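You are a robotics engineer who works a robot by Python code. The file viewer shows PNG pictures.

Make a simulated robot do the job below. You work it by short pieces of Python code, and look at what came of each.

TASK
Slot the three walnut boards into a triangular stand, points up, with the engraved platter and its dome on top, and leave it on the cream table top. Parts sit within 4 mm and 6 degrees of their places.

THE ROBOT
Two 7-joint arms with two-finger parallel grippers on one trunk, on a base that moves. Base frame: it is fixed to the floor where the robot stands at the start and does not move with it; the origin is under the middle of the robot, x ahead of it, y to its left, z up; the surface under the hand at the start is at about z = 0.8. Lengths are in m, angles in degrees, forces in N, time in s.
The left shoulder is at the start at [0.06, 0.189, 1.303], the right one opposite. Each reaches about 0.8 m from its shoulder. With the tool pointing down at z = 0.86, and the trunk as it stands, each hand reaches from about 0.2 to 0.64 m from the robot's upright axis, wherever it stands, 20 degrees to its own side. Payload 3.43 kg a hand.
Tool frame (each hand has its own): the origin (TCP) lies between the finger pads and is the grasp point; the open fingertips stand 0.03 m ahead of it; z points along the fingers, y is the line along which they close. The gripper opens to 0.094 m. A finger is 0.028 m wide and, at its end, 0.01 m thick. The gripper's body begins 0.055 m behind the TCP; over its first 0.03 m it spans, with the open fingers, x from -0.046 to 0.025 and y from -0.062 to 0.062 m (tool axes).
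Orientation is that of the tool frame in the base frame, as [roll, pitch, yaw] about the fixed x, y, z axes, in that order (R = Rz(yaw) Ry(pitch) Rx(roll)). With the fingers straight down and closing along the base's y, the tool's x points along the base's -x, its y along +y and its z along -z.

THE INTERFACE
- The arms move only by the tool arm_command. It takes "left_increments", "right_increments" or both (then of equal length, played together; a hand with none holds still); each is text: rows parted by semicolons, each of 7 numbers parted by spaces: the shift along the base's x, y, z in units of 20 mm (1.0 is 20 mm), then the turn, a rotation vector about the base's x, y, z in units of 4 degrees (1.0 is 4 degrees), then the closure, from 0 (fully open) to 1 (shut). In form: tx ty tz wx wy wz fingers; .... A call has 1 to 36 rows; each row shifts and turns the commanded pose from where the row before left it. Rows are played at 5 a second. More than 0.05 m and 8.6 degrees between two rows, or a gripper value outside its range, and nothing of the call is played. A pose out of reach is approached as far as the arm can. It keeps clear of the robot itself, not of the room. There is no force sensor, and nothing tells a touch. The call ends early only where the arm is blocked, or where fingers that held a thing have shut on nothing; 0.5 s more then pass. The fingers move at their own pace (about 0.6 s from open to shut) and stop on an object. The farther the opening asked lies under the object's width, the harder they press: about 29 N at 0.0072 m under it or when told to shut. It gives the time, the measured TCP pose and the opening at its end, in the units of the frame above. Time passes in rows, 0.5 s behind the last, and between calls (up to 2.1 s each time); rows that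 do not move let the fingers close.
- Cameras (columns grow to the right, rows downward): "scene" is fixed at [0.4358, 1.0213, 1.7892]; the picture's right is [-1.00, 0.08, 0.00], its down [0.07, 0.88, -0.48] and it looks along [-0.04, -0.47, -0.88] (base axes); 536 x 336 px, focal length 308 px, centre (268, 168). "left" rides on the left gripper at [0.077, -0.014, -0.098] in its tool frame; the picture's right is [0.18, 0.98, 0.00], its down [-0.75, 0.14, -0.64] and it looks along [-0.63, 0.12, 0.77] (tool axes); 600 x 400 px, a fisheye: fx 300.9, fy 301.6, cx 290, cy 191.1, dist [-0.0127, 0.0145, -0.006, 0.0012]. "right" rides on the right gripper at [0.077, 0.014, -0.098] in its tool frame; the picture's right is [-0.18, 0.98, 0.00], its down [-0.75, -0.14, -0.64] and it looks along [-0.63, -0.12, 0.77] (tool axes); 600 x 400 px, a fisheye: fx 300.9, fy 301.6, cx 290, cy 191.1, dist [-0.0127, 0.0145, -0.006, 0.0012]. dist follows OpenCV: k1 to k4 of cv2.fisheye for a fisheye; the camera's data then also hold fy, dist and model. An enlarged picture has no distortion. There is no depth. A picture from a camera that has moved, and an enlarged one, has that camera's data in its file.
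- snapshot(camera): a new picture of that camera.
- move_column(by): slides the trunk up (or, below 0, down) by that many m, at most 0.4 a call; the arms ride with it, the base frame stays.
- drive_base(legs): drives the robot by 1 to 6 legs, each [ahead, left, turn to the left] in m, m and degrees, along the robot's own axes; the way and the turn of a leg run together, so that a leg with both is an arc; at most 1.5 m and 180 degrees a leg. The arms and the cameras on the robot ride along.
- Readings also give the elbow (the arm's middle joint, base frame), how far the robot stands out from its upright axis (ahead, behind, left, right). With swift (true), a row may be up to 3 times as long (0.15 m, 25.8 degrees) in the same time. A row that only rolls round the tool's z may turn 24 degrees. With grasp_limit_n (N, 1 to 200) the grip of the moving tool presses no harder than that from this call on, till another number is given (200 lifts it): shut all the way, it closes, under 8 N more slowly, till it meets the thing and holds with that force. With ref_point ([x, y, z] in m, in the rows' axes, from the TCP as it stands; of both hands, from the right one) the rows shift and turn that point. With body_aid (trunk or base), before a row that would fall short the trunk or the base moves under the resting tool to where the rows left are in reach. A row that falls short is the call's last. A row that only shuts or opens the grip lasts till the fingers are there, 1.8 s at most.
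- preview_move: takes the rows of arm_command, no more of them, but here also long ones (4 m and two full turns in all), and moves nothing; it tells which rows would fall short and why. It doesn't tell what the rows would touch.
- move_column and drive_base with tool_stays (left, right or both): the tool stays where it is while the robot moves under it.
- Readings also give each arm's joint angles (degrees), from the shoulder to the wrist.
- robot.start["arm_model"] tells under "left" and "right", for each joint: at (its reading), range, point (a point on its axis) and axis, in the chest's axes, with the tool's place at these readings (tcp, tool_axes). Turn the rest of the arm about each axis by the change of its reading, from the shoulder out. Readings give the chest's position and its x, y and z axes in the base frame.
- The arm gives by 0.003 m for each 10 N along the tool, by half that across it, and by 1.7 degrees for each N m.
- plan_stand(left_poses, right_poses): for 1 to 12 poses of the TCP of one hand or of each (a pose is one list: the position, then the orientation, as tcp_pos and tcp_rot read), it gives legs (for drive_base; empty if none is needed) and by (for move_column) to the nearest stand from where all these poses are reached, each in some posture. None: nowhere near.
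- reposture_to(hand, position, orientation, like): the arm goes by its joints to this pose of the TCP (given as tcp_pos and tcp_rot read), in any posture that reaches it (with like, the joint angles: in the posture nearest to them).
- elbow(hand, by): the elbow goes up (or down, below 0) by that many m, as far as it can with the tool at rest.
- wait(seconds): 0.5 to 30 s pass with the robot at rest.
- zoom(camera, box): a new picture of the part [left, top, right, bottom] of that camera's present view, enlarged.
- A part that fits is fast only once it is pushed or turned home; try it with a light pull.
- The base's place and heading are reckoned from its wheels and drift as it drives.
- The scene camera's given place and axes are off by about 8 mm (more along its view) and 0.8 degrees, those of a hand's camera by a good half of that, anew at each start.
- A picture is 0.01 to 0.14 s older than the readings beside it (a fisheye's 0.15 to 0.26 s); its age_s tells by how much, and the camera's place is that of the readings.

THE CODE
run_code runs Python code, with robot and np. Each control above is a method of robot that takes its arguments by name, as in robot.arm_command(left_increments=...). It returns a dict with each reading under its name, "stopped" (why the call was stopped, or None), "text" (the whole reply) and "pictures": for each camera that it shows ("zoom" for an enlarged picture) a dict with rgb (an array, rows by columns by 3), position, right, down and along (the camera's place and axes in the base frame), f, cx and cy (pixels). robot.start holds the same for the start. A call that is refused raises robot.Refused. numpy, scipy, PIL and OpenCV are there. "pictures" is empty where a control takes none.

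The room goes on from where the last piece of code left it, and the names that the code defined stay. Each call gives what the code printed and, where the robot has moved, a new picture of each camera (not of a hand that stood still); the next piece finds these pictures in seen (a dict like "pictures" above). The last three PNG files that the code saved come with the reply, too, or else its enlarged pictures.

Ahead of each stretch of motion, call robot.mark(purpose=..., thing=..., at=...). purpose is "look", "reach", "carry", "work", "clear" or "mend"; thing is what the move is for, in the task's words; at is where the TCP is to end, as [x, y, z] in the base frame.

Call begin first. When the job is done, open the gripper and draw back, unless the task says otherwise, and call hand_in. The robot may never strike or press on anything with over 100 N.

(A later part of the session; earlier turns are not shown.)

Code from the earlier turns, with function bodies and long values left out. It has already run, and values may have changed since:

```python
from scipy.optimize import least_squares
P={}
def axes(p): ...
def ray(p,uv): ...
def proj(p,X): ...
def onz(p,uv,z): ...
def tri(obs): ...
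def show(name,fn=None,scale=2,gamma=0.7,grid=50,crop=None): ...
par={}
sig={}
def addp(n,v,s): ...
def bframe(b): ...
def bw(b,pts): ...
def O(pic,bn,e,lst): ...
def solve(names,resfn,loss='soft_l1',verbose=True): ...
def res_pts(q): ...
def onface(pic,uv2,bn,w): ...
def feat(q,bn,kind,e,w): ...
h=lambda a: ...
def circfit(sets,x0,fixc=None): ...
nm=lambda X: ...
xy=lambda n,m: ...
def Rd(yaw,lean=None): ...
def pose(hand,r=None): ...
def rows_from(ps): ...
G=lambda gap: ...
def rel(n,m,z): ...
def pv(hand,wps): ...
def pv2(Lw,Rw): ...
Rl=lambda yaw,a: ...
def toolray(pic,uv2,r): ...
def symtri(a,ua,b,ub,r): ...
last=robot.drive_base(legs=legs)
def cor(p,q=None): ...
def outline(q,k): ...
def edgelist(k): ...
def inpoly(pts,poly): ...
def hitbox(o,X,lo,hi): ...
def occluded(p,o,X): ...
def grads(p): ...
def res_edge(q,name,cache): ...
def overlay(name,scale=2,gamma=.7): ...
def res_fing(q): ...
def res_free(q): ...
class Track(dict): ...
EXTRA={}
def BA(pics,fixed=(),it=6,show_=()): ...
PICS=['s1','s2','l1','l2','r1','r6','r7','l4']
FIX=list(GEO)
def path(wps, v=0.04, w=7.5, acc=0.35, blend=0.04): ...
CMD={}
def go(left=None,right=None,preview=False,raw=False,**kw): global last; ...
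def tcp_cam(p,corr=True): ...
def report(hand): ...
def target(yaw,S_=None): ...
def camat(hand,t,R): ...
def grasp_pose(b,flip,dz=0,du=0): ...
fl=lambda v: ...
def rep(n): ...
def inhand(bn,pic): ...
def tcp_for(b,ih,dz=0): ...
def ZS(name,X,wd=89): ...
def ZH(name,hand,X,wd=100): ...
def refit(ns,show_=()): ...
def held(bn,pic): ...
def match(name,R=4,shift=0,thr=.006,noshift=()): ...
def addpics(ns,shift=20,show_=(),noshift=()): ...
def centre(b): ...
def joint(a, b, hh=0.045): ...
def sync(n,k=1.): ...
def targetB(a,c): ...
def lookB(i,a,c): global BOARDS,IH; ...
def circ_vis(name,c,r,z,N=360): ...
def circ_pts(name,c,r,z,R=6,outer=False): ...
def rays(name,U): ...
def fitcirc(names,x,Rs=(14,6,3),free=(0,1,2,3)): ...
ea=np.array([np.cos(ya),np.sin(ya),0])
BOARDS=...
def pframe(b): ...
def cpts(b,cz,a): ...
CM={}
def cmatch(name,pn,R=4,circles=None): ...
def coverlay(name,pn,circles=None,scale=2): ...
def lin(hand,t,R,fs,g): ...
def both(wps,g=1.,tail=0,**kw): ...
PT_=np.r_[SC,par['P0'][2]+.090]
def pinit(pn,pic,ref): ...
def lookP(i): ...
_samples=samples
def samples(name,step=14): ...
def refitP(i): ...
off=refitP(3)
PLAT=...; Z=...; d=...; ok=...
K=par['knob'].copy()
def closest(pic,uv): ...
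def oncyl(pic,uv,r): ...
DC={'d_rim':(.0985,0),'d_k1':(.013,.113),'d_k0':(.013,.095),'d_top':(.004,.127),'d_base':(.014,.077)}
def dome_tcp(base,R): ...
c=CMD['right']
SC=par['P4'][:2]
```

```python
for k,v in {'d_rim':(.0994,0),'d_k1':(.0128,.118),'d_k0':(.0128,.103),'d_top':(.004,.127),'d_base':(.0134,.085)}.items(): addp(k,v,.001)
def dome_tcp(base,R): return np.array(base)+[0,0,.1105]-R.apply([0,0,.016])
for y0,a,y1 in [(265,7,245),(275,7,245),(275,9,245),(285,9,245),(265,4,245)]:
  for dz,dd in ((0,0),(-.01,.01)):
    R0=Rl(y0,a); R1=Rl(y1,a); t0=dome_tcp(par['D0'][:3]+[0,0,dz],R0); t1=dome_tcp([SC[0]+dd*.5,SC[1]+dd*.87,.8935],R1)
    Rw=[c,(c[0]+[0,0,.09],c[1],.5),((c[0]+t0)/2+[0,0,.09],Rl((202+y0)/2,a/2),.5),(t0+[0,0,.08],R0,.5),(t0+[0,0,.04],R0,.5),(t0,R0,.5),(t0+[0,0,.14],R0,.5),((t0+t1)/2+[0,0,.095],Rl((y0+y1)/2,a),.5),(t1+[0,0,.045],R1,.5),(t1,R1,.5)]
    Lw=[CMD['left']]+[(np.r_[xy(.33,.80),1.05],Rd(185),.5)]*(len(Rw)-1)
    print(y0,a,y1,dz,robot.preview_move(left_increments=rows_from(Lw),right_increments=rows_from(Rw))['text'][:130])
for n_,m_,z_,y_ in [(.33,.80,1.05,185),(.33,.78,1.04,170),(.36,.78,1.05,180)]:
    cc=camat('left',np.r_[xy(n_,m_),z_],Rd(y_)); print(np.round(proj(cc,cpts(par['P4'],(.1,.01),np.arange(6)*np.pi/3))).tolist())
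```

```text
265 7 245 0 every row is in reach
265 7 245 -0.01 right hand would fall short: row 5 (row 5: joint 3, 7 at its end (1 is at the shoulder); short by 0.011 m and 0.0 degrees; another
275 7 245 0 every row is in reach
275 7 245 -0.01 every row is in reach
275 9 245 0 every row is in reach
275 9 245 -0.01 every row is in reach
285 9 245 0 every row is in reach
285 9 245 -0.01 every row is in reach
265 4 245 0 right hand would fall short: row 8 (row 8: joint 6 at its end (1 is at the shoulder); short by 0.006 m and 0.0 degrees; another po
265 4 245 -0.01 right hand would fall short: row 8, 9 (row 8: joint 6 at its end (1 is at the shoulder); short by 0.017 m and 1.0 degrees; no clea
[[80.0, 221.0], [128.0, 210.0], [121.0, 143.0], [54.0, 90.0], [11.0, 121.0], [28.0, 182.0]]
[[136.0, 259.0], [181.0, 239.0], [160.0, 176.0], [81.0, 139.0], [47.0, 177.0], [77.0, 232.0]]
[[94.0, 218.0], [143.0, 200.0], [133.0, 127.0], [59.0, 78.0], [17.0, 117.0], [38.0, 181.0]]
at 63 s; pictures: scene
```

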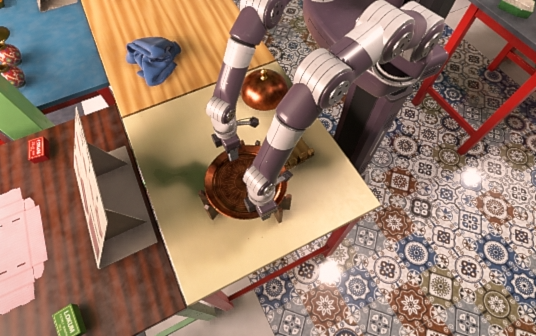

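```python
robot.mark(purpose='clear',thing='engraved platter',at=fl(CMD['right'][0]+[0,0,.08]))
dl={'left':np.array([-.0012,.001,.0022]),'right':np.array([-.0006,.001,.003])}
rel_={hand:[(CMD[hand][0]+dl[hand]*.7,CMD[hand][1],G(.029)),(CMD[hand][0]+dl[hand]+[0,0,.0005],CMD[hand][1],G(.036)),(CMD[hand][0]+dl[hand]+[0,0,.001],CMD[hand][1],G(.048)),(CMD[hand][0]+dl[hand]+[0,0,.001],CMD[hand][1],G(.048))] for hand in dl}
go(raw=True,**rel_)
for hand in dl: CMD[hand]=(CMD[hand][0],CMD[hand][1],G(.048))
R0=Rl(275,8); t0=dome_tcp(par['D0'][:3],R0); cl,cr=CMD['left'],CMD['right']; GD=G(.048)
robot.mark(purpose='reach',thing='dome',at=fl(t0))
if min(last['left_finger_gap'],last['right_finger_gap'])>.043 and go(left=[(cl[0]+[0,0,.09],cl[1],GD,.5,.04),(np.r_[xy(.33,.78),1.05],Rd(188),GD,.6)],right=[(cr[0]+[0,0,.095],cr[1],GD,.6,.035),(t0+[0,0,.10],R0,GD,1,.035),(t0+[0,0,.045],R0,GD,.5)]):
    PLAT='P5'; addp('P5',par['P4'],np.array([.01,.01,.01,.05,.05]))
    ZS('s40',par['P5'][:3],130); Z('l40','left',[0,50,180,230]); Z('r40','right',[200,30,400,230])
    addpics(['s40','l40'],show_=BOARDS)
    for R_ in (5,3,3):
        for n in ('s40','l40'): cmatch(n,'P5',R_,['c_out','c_in','c_ring'])
        BA(PICS,fixed=FIX,it=3)
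    SC=np.mean([centre(par[b]) for b in BOARDS],0); print(par['P5']*1000,(par['P5'][:3]-np.r_[SC,par['P0'][2]+.09])*1000); rep('r40')
    coverlay('s40','P5'); coverlay('l40','P5'); coverlay('r40','D0',DC)
```

```text
rows 4 stopped None clock 64.8
left [0.4381 0.6897 0.9244] gap 0.0477 read-cmd [-0.7  1.1 -0.1] [ 0.06  0.13 -0.04] [12.7, 62.7, 22.4, 66.2, -0.2, 28.7, -12.1]
right [0.5266 0.4733 0.9255] gap 0.0475 read-cmd [-0.   0.1  0.2] [-0.07  0.19 -0.24] [-28.4, 79.8, 0.6, 60.2, 0.0, 39.4, 28.2]
rows 17 stopped None clock 68.8
left [0.3297 0.8032 1.0473] gap 0.0477 read-cmd [-1.4  0.3 -2.7] [-0.21  0.07  0.2 ] [32.2, 46.9, 16.0, 79.4, 0.2, 37.8, -45.7]
right [0.3882 0.1269 0.9726] gap 0.0475 read-cmd [-1.1  0.8  0.5] [-0.13  0.29 -0.16] [15.2, -8.5, 90.6, 92.2, 54.3, 9.8, -142.3]
s40 A11 shift 0 0 | s40 B11 shift 1 2 | s40 C11 shift 0 0 | l40 A11 shift 2 -1 | l40 C11 shift 2 -2 | 
A11 [ 436.4   563.31  800.23 1955.92    0.16    0.37]
B11 [  520.4    551.58   799.66 -2230.22     0.01     0.39]
C11 [ 488.57  630.72  800.03 -137.62   -0.05   -0.13]
{'s40': (46, 51, 0.03), 'l40': (61, 65, 0.04)}
[481.4912 582.7543 890.939   -3.7864   0.0348] [-0.296   0.8912 -0.2852]
r40 raw cam-cmd [0.1 0.7 0.2] [-0.18  0.26 -0.15]
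r40 fit cam-cmd [0.1 0.7 0.2] [-0.18  0.26 -0.15]
at 69 s; pictures: scene, right, left, s40_o.png, l40_o.png, r40_o.png
```

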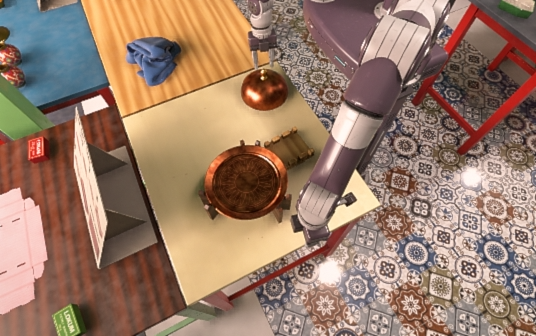

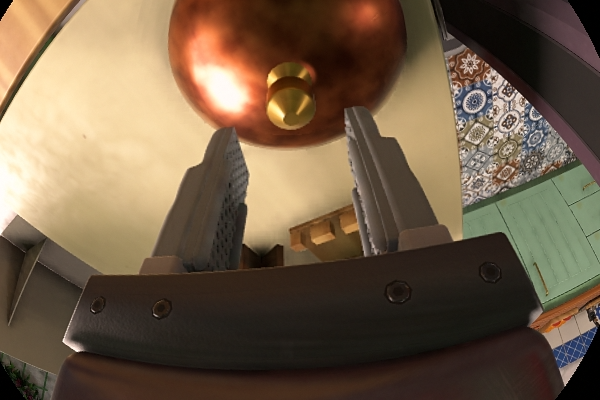

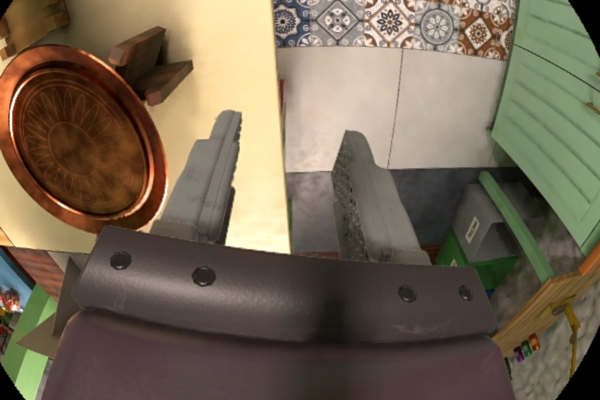

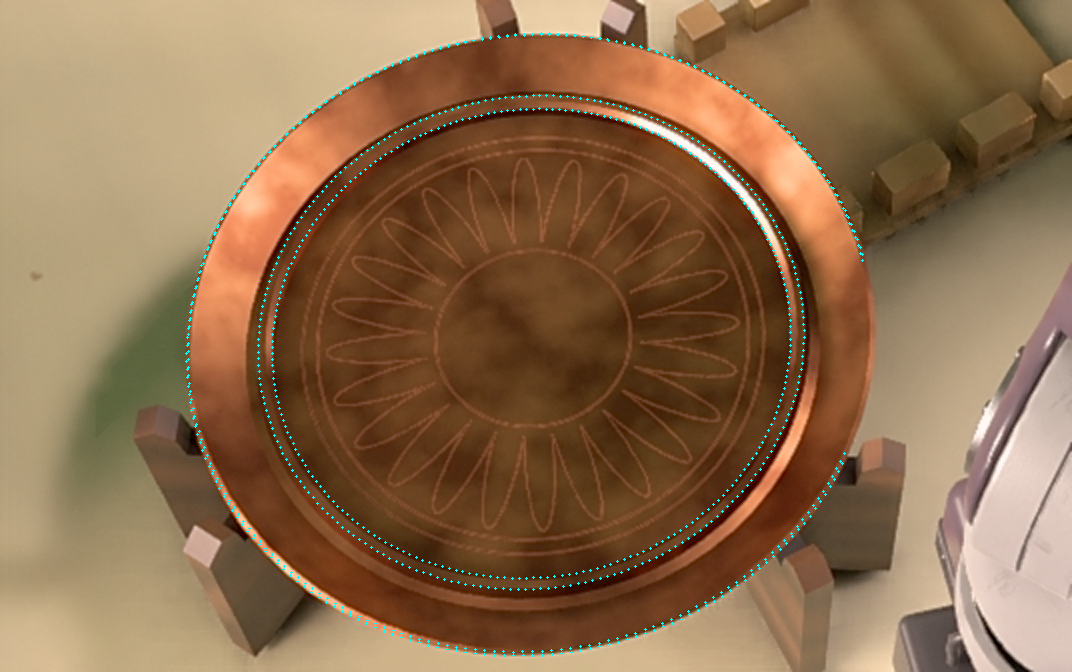

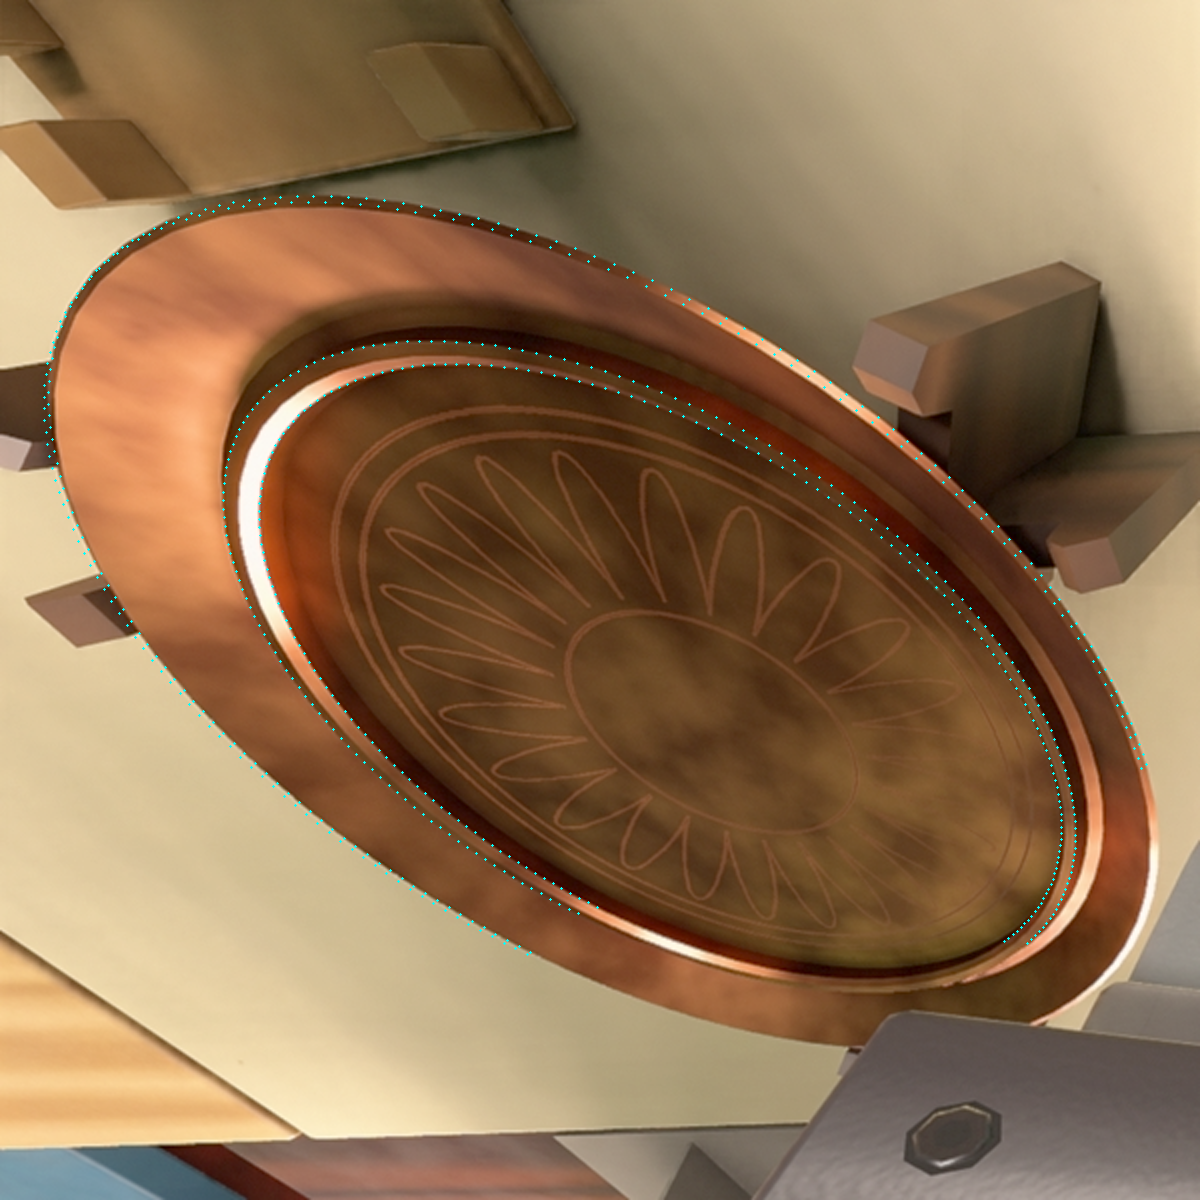

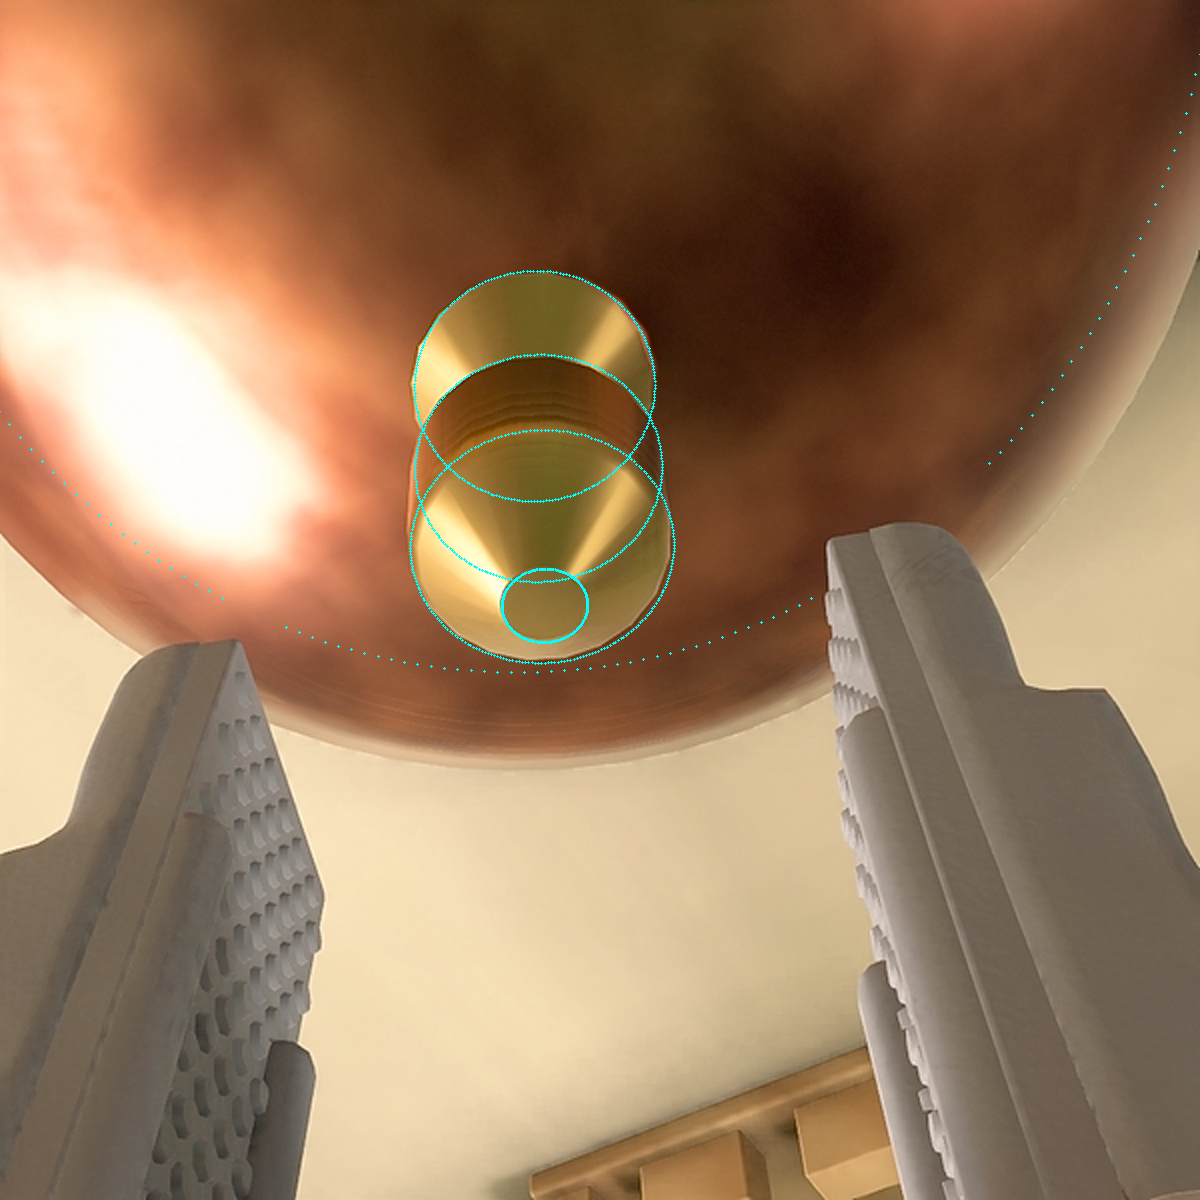

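```python
sync('r40',.7)
ok=go(right=path([CMD['right'],(t0,R0,G(.038),.35)])[1:]+[(t0,R0,G(.032)),(t0,R0,1.)],raw=True)
if ok:
    Z('r41','right',[200,30,400,230]); Z('s41','scene',[220,60,309,116]); rep('r41')
    coverlay('r41','D0',DC); coverlay('s41','D0',DC)
```

```text
rows 7 stopped None clock 71.1
right [0.3883 0.1252 0.93  ] gap 0.0252 read-cmd [-1.  -0.9  2.9] [ 0.07  0.3  -0.16] [16.1, 2.1, 94.3, 82.6, 82.8, 8.2, -172.0]
r41 raw cam-cmd [ 1.2 -1.3  1.4] [ 0.14  0.21 -0.09]
r41 fit cam-cmd [ 1.2 -1.3  1.4] [ 0.14  0.21 -0.09]
at 71 s; pictures: scene, right, r41_o.png, s41_o.png
```

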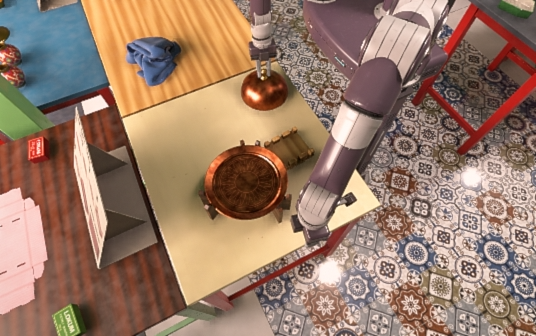

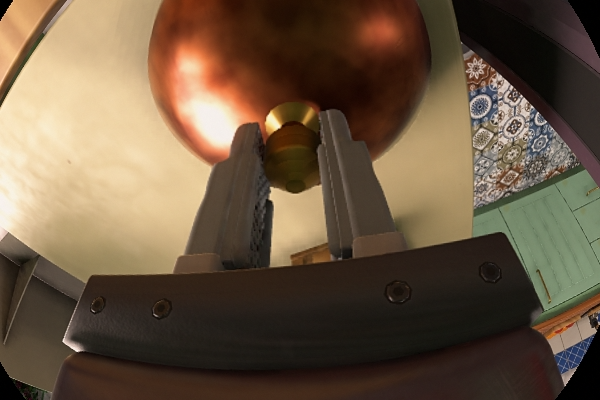

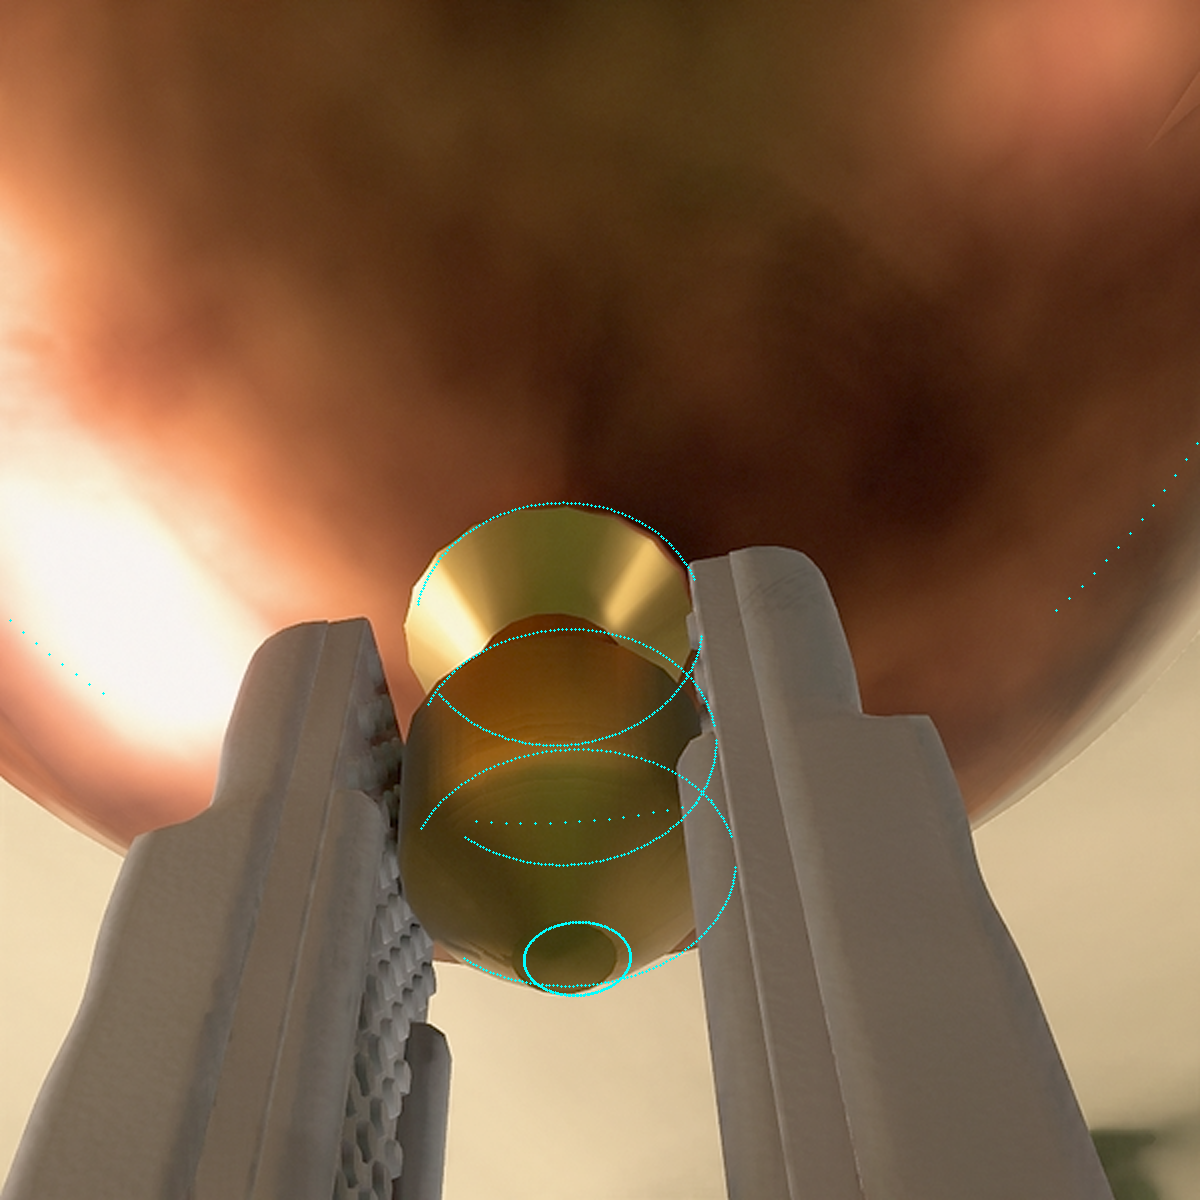

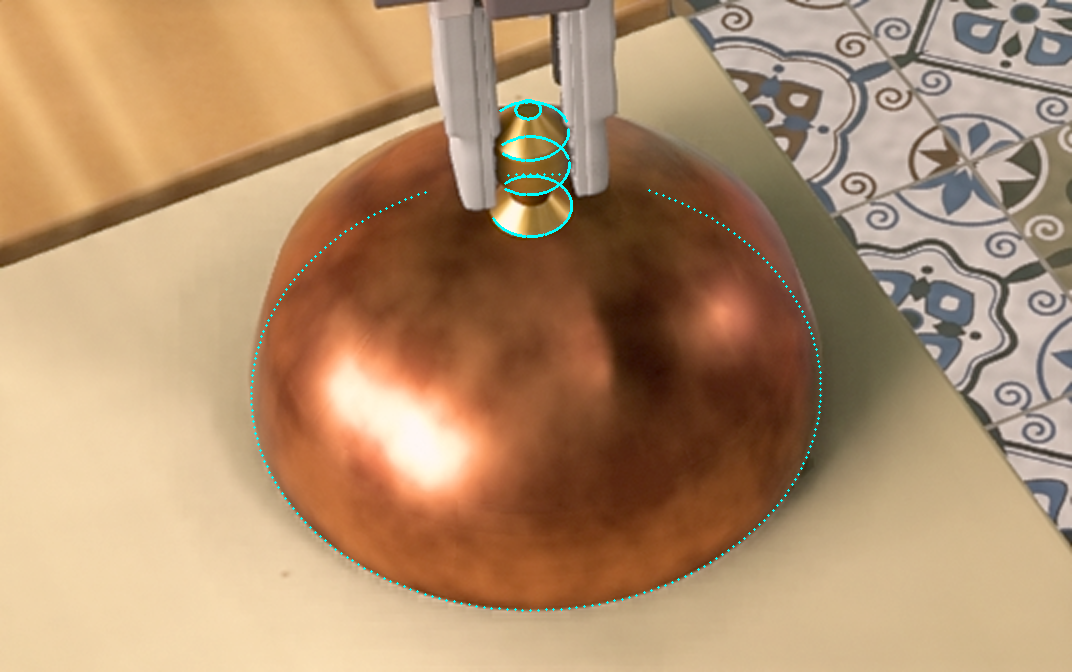

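```python
c=CMD['right']; CMD['right']=(c[0]+[0,-.001,.0015],c[1],1.); c=CMD['right']
DH=c[1].inv().apply(par['D0'][:3]-c[0])
R1=Rl(245,8); DT=np.r_[par['P5'][:2],par['P5'][2]+.0018]; t1=DT-R1.apply(DH)
robot.mark(purpose='carry',thing='dome',at=fl(t1))
ps=path([c,(c[0]+[0,0,.145],c[1],1.,.55,.06),(t1+[0,0,.055],R1,1.,.85,.025),(t1+[0,0,.015],R1,1.,.3)],acc=.22)[1:]
if go(right=ps+[ps[-1]],raw=True):
    ZS('s42',par['P5'][:3]+[0,0,.03],110); Z('l41','left',[0,60,180,240]); Z('r42','right',[130,0,450,240]); rep('r42')
    t,R=tcp_cam(P['r42']); addp('D1',np.r_[t+R.apply(DH),0,0],np.array([.01,.01,.01,.05,.05]))
    for n in ('s42','l41','r42'): coverlay(n,'D1',DC)
```

```text
rows 25 stopped None clock 76.4
right [0.4794 0.581  1.0347] gap 0.0252 read-cmd [-0.7  1.1 -0.9] [-0.27  0.13  0.1 ] [-38.6, 79.2, -17.4, 64.7, 0.9, 45.8, -5.3]
r42 raw cam-cmd [ 0.8  1.4 -0.3] [-0.4   0.19 -0.04]
r42 fit cam-cmd [ 0.8  1.4 -0.3] [-0.4   0.19 -0.04]
at 76 s; pictures: scene, right, s42_o.png, l41_o.png, r42_o.png
```

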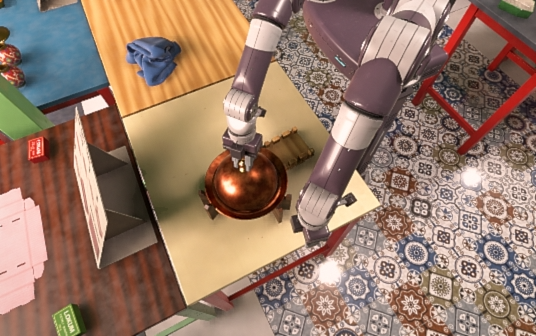

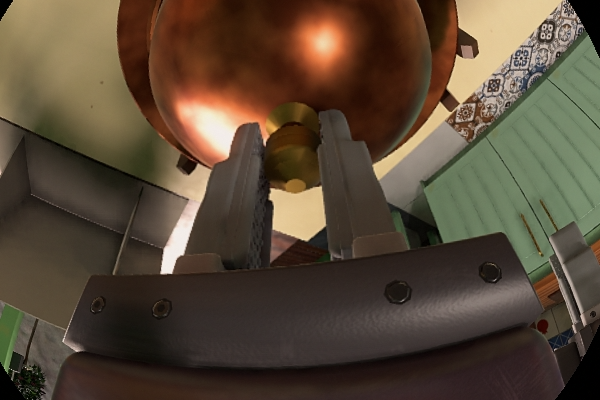

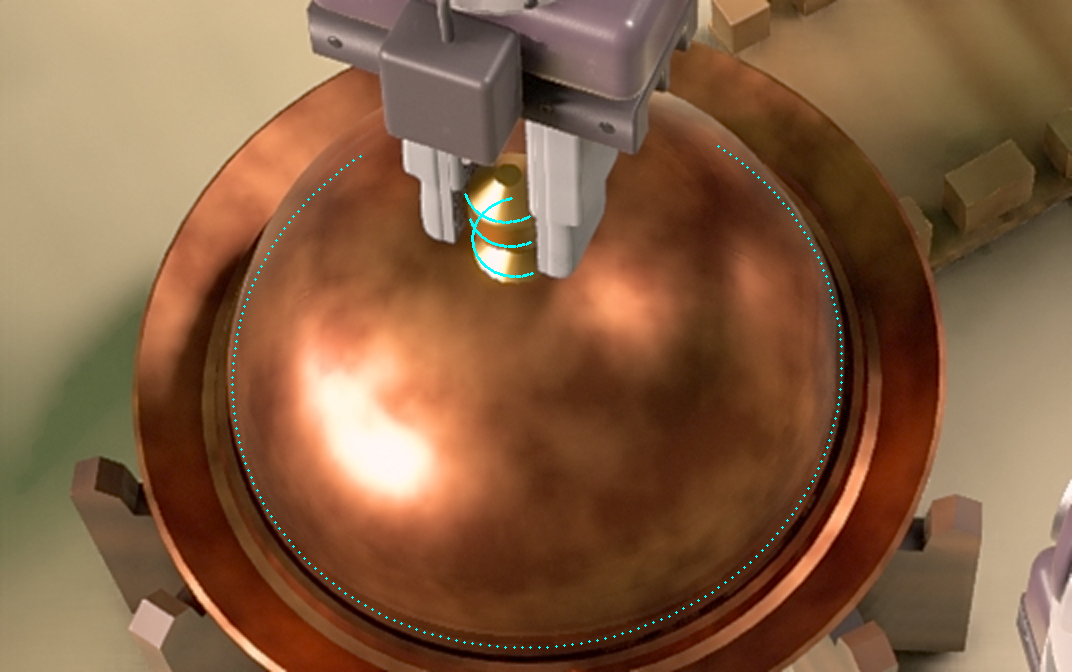

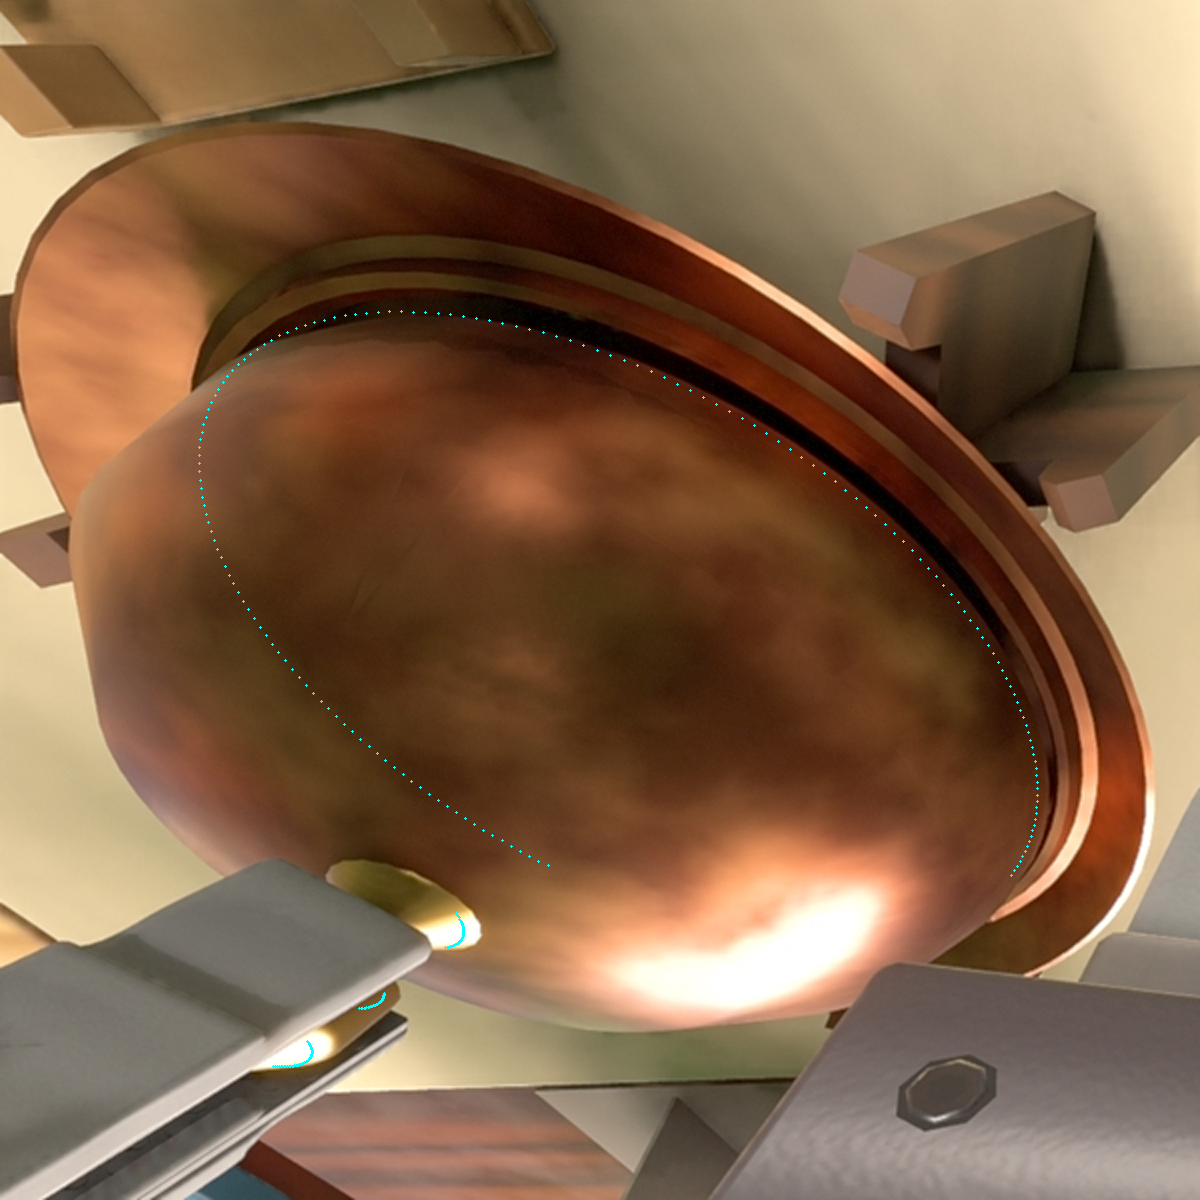

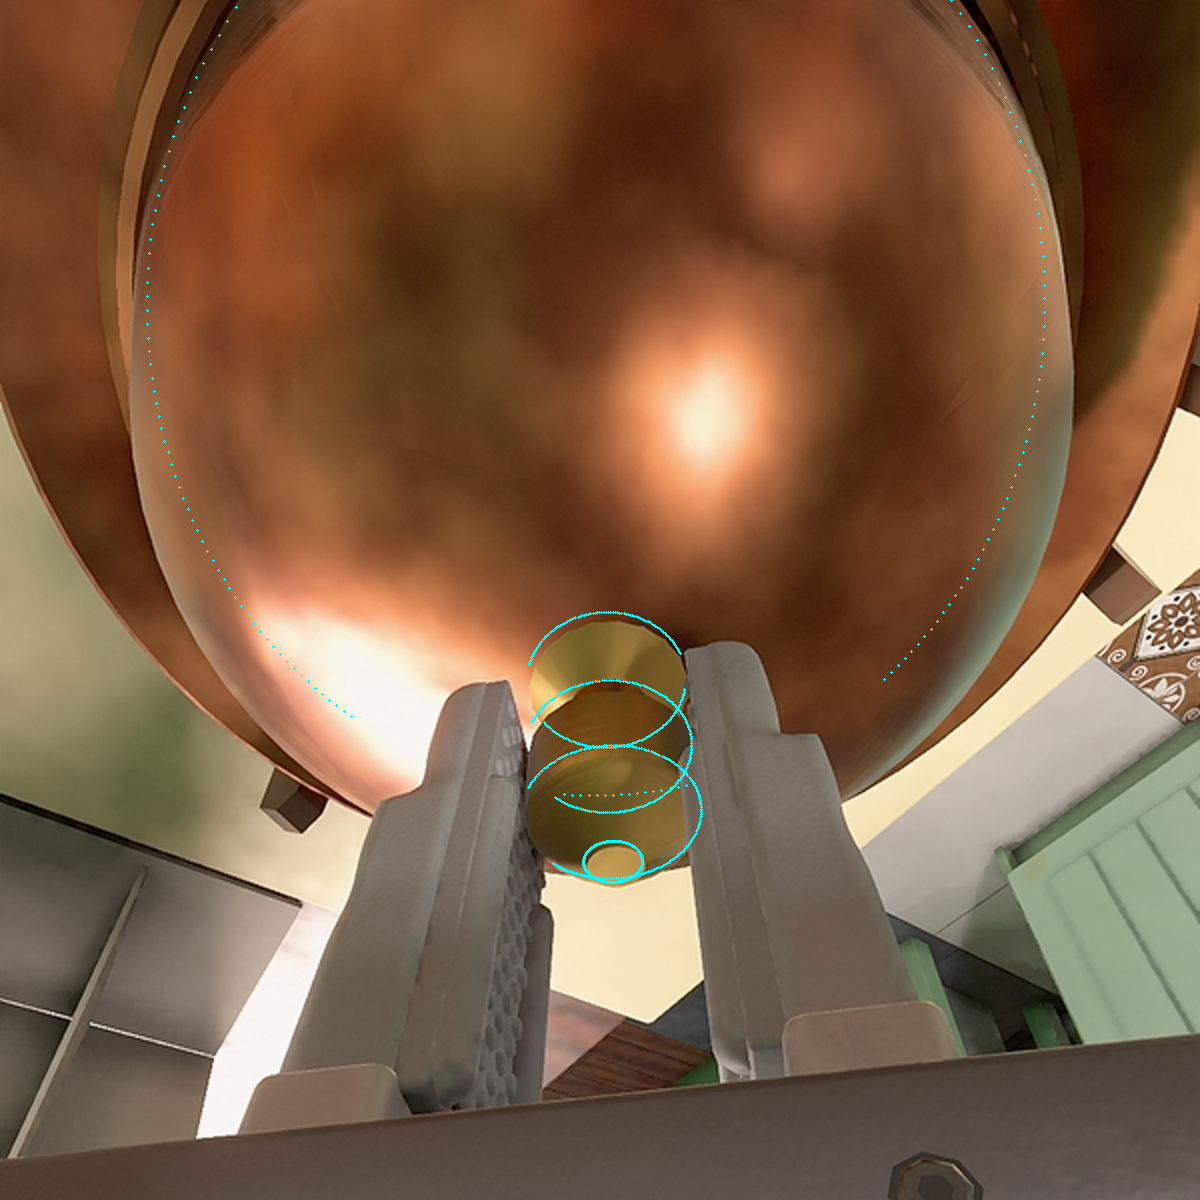

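```python
def restrict(name,pn,fn):
    CM[name,pn]=[(k,a[m],U[m],N[m]) for k,a,U,N in CM[name,pn] for m in [fn(k,a,U)]]
def facing(name,pn,lim):
    o=cor(P[name])['position']-par[pn][:3]; a0=np.arctan2(o[1],o[0])
    restrict(name,pn,lambda k,a,U:np.cos(a-a0)>np.cos(np.radians(lim[k])))
def fitD(dn,s,l,r,tops):
    EXTRA['top'+dn]=lambda q:np.concatenate([proj(cor(P[n],q),cpts(q[dn],(0,.1271),np.zeros(1)))[0]-h(uv) for n,uv in tops])/.4
    for R_ in (6,4,3):
        for n in (s,l): cmatch(n,dn,R_,['d_rim','d_base']); facing(n,dn,{'d_rim':65,'d_base':90})
        if r: cmatch(r,dn,R_,['d_base']); facing(r,dn,{'d_base':80})
        BA(PICS,fixed=FIX+list(DC),it=3)
    print(dn,np.round(par[dn]*1000,2),'off platter',np.round((par[dn][:3]-par[PLAT][:3])*1000,2))
cmatch('r42','P5',5,['c_out']); restrict('r42','P5',lambda k,a,U:(U[:,1]<380))
fitD('D1','s42','l41','r42',[('s42',(509,174)),('r42',(612,864))]); rep('r42')
coverlay('s42','D1',DC);coverlay('l41','D1',DC)
```

```text
D1 [480.12 588.96 906.38  37.23  12.2 ] off platter [-1.3  5.8 14.9]
r42 raw cam-cmd [ 0.8  1.4 -0.3] [-0.4   0.19 -0.04]
r42 fit cam-cmd [-0.3  1.7 -0.7] [-0.48  0.12 -0.01]
at 76 s; pictures: s42_o.png, l41_o.png
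```

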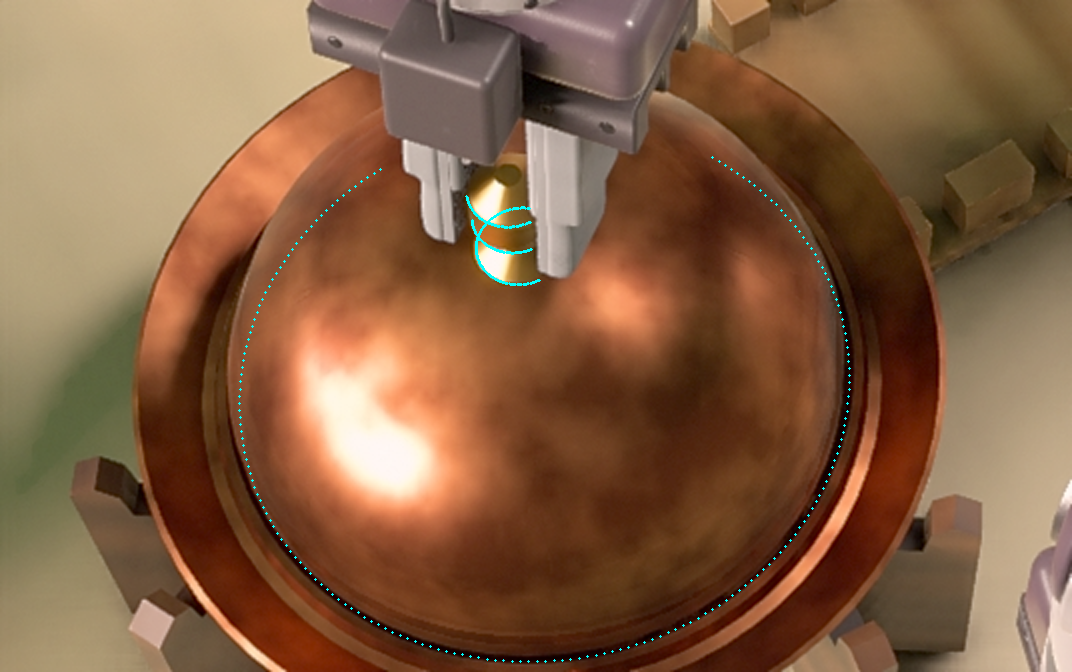

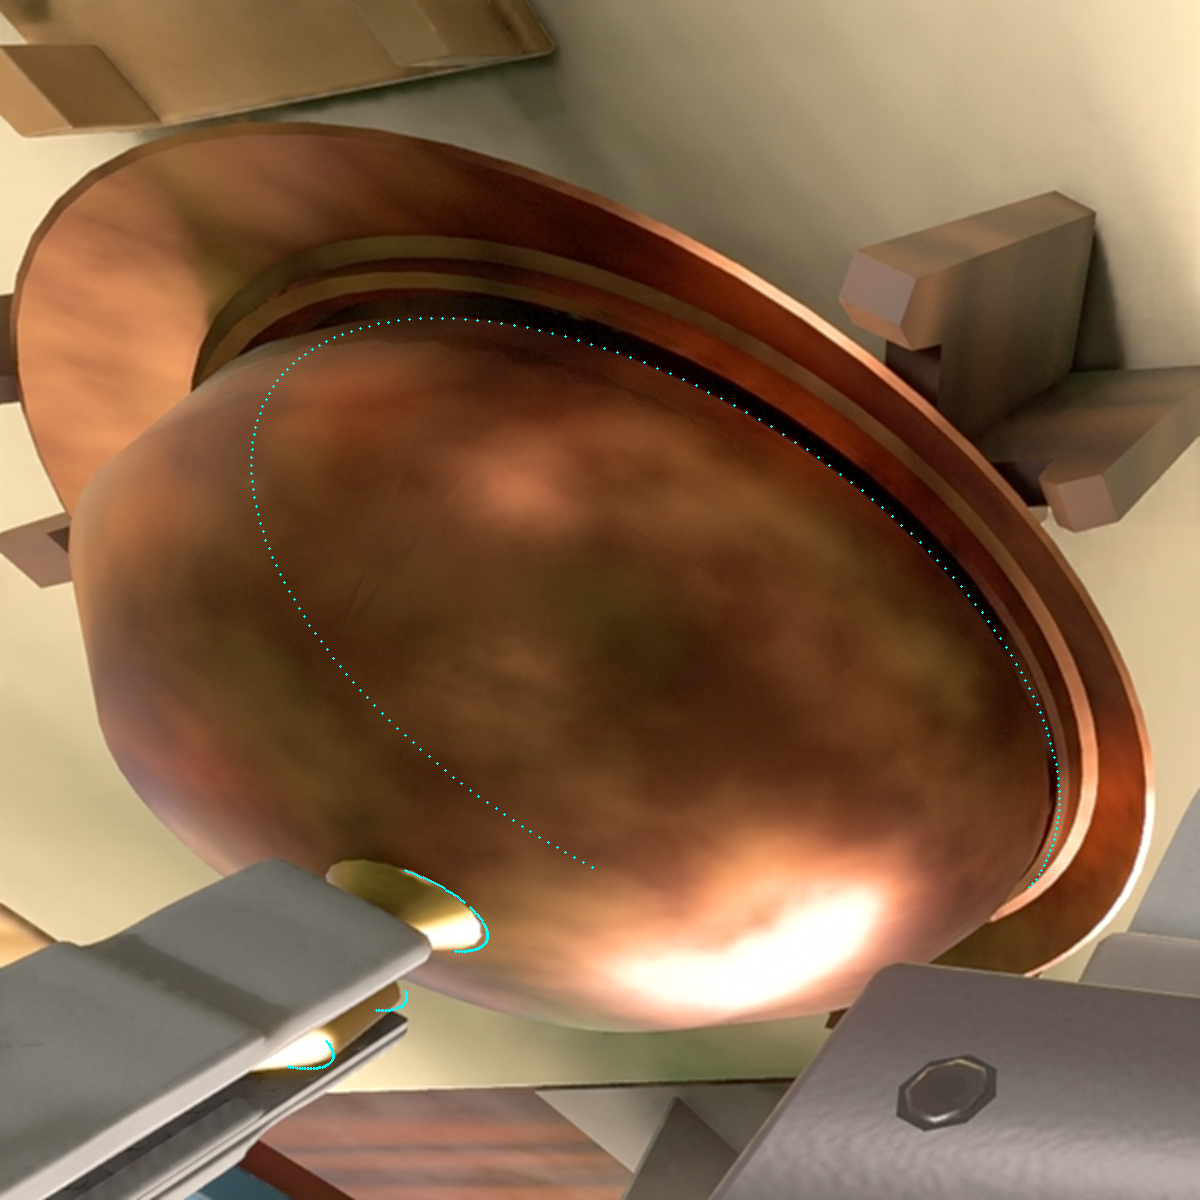

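```python
SIL={'D0':{'s4':[(250,380),(275,262),(330,180),(420,124),(640,124),(740,182),(790,240),(822,372),(530,609)],'r9':[(103,70),(130,270),(230,490),(400,690),(620,815),(790,843),(1120,520)],'r40':[(0,535),(110,640),(520,769),(750,715),(1100,470),(1190,285)]},
     'D1':{'l41':[(80,620),(104,740),(160,795),(230,855),(480,1003),(600,1030),(700,1027),(820,1012),(130,440)],'s42':[(227,365),(262,235),(330,150),(720,125),(800,220),(845,340)],'r42':[(130,400),(180,603),(290,757),(1073,370),(1040,570),(940,725)]}}
def silres(b,pic,uvs,prof):
    o,d=rays(pic,np.array(uvs)/2.); c,R=pframe(b); o=(o-c)@R; d=d@R; d/=np.linalg.norm(d,axis=1)[:,None]
    A,B=prof[:-1],prof[1:]; Nn=np.c_[B[:,1]-A[:,1],A[:,0]-B[:,0]]; Nn/=np.linalg.norm(Nn,axis=1)[:,None]; off=(Nn*A).sum(1)
    Nn=np.vstack([Nn,[0,-1]]); off=np.r_[off,0]
    t=(-(d@o))[:,None]+np.linspace(-.11,.11,1101); X=o+d[:,None]*t[...,None]; rz=np.stack([np.hypot(X[...,0],X[...,1]),X[...,2]],-1)
    return (rz@Nn.T-off).max(-1).min(1)*1000
def mkprof(x,N):
    a=np.linspace(0,x[2],N+1); return np.vstack([np.c_[x[0]*np.cos(a),x[1]*np.sin(a)],[0,x[1]*np.sin(x[2])+1e-4]])
best=None
for N in (4,5,6,7,8):
    r=least_squares(lambda x:np.concatenate([silres(par['D0'],n,u,mkprof(x,N)) for n,u in SIL['D0'].items()]),[.0995,.086,1.45],x_scale=[1e-3,1e-3,.05],diff_step=1e-3,loss='soft_l1',f_scale=.3)
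    print(N,r.x,np.std(r.fun))
    if best is None or r.cost<best[0]: best=(r.cost,mkprof(r.x,N))
PROF=best[1]
for k in [k for k in EXTRA if k=='topD1' or k[1]=='D1']: del EXTRA[k]
BA(PICS,fixed=FIX+list(DC),it=3)
def fitD2(dn,tops,x0):
    def f(b):
        return np.concatenate([silres(b,n,u,PROF)/.35 for n,u in SIL[dn].items()]+[(proj(cor(P[n]),cpts(b,(0,.1271),np.zeros(1)))[0]-h(uv))/.6 for n,uv in tops])
    def jac(b): return np.array([(f(b+e*s)-f(b-e*s))/(2*s) for e,s in zip(np.eye(5),[2e-4]*3+[2e-3]*2)]).T
    r=least_squares(f,x0,jac=jac,x_scale=[1e-3]*3+[1e-2]*2,loss='soft_l1'); par[dn]=r.x
    print(dn,r.x*1000,'+-',np.sqrt(np.diag(np.linalg.inv(r.jac.T@r.jac)))*1000,'off',(r.x[:3]-par[PLAT][:3])*1000,np.round(r.fun,1))
fitD2('D1',[('s42',(509,174)),('r42',(612,864))],sig['D1'][0]); print(sig['D1'][0]*1000,par['P5']*1000)
coverlay('s42','D1',DC);coverlay('l41','D1',DC)
```

```text
4 [0.1014 0.0894 1.568 ] 1.3241571055284884
5 [0.1003 0.0922 1.3114] 1.2182047615438458
6 [0.0998 0.095  0.4944] 0.9653855488891554
7 [0.1002 0.0917 1.3307] 1.2268596101623899
8 [0.1002 0.0912 1.4157] 1.2079089016413018
D1 [482.1534 584.6865 906.4669   4.9639  -7.1707] +- [0.229  0.3106 0.2944 4.1006 3.1299] off [ 0.7009  1.727  15.2621] [-1.3 13.3 12.5 13.4 20.5 14.9  1.6 -5.6  0.6  0.7 -2.1 -4.8 -0.8 -3.8  3.3 -1.9 -1.3 -0.5 -1.2  1.7 -0.1 -0.3 -1.4  5.7  0.5]
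[481.9022 583.2062 907.4649   0.       0.    ] [481.4525 582.9596 891.2047  -3.3232   0.4725]
at 76 s; pictures: s42_o.png, l41_o.png
```

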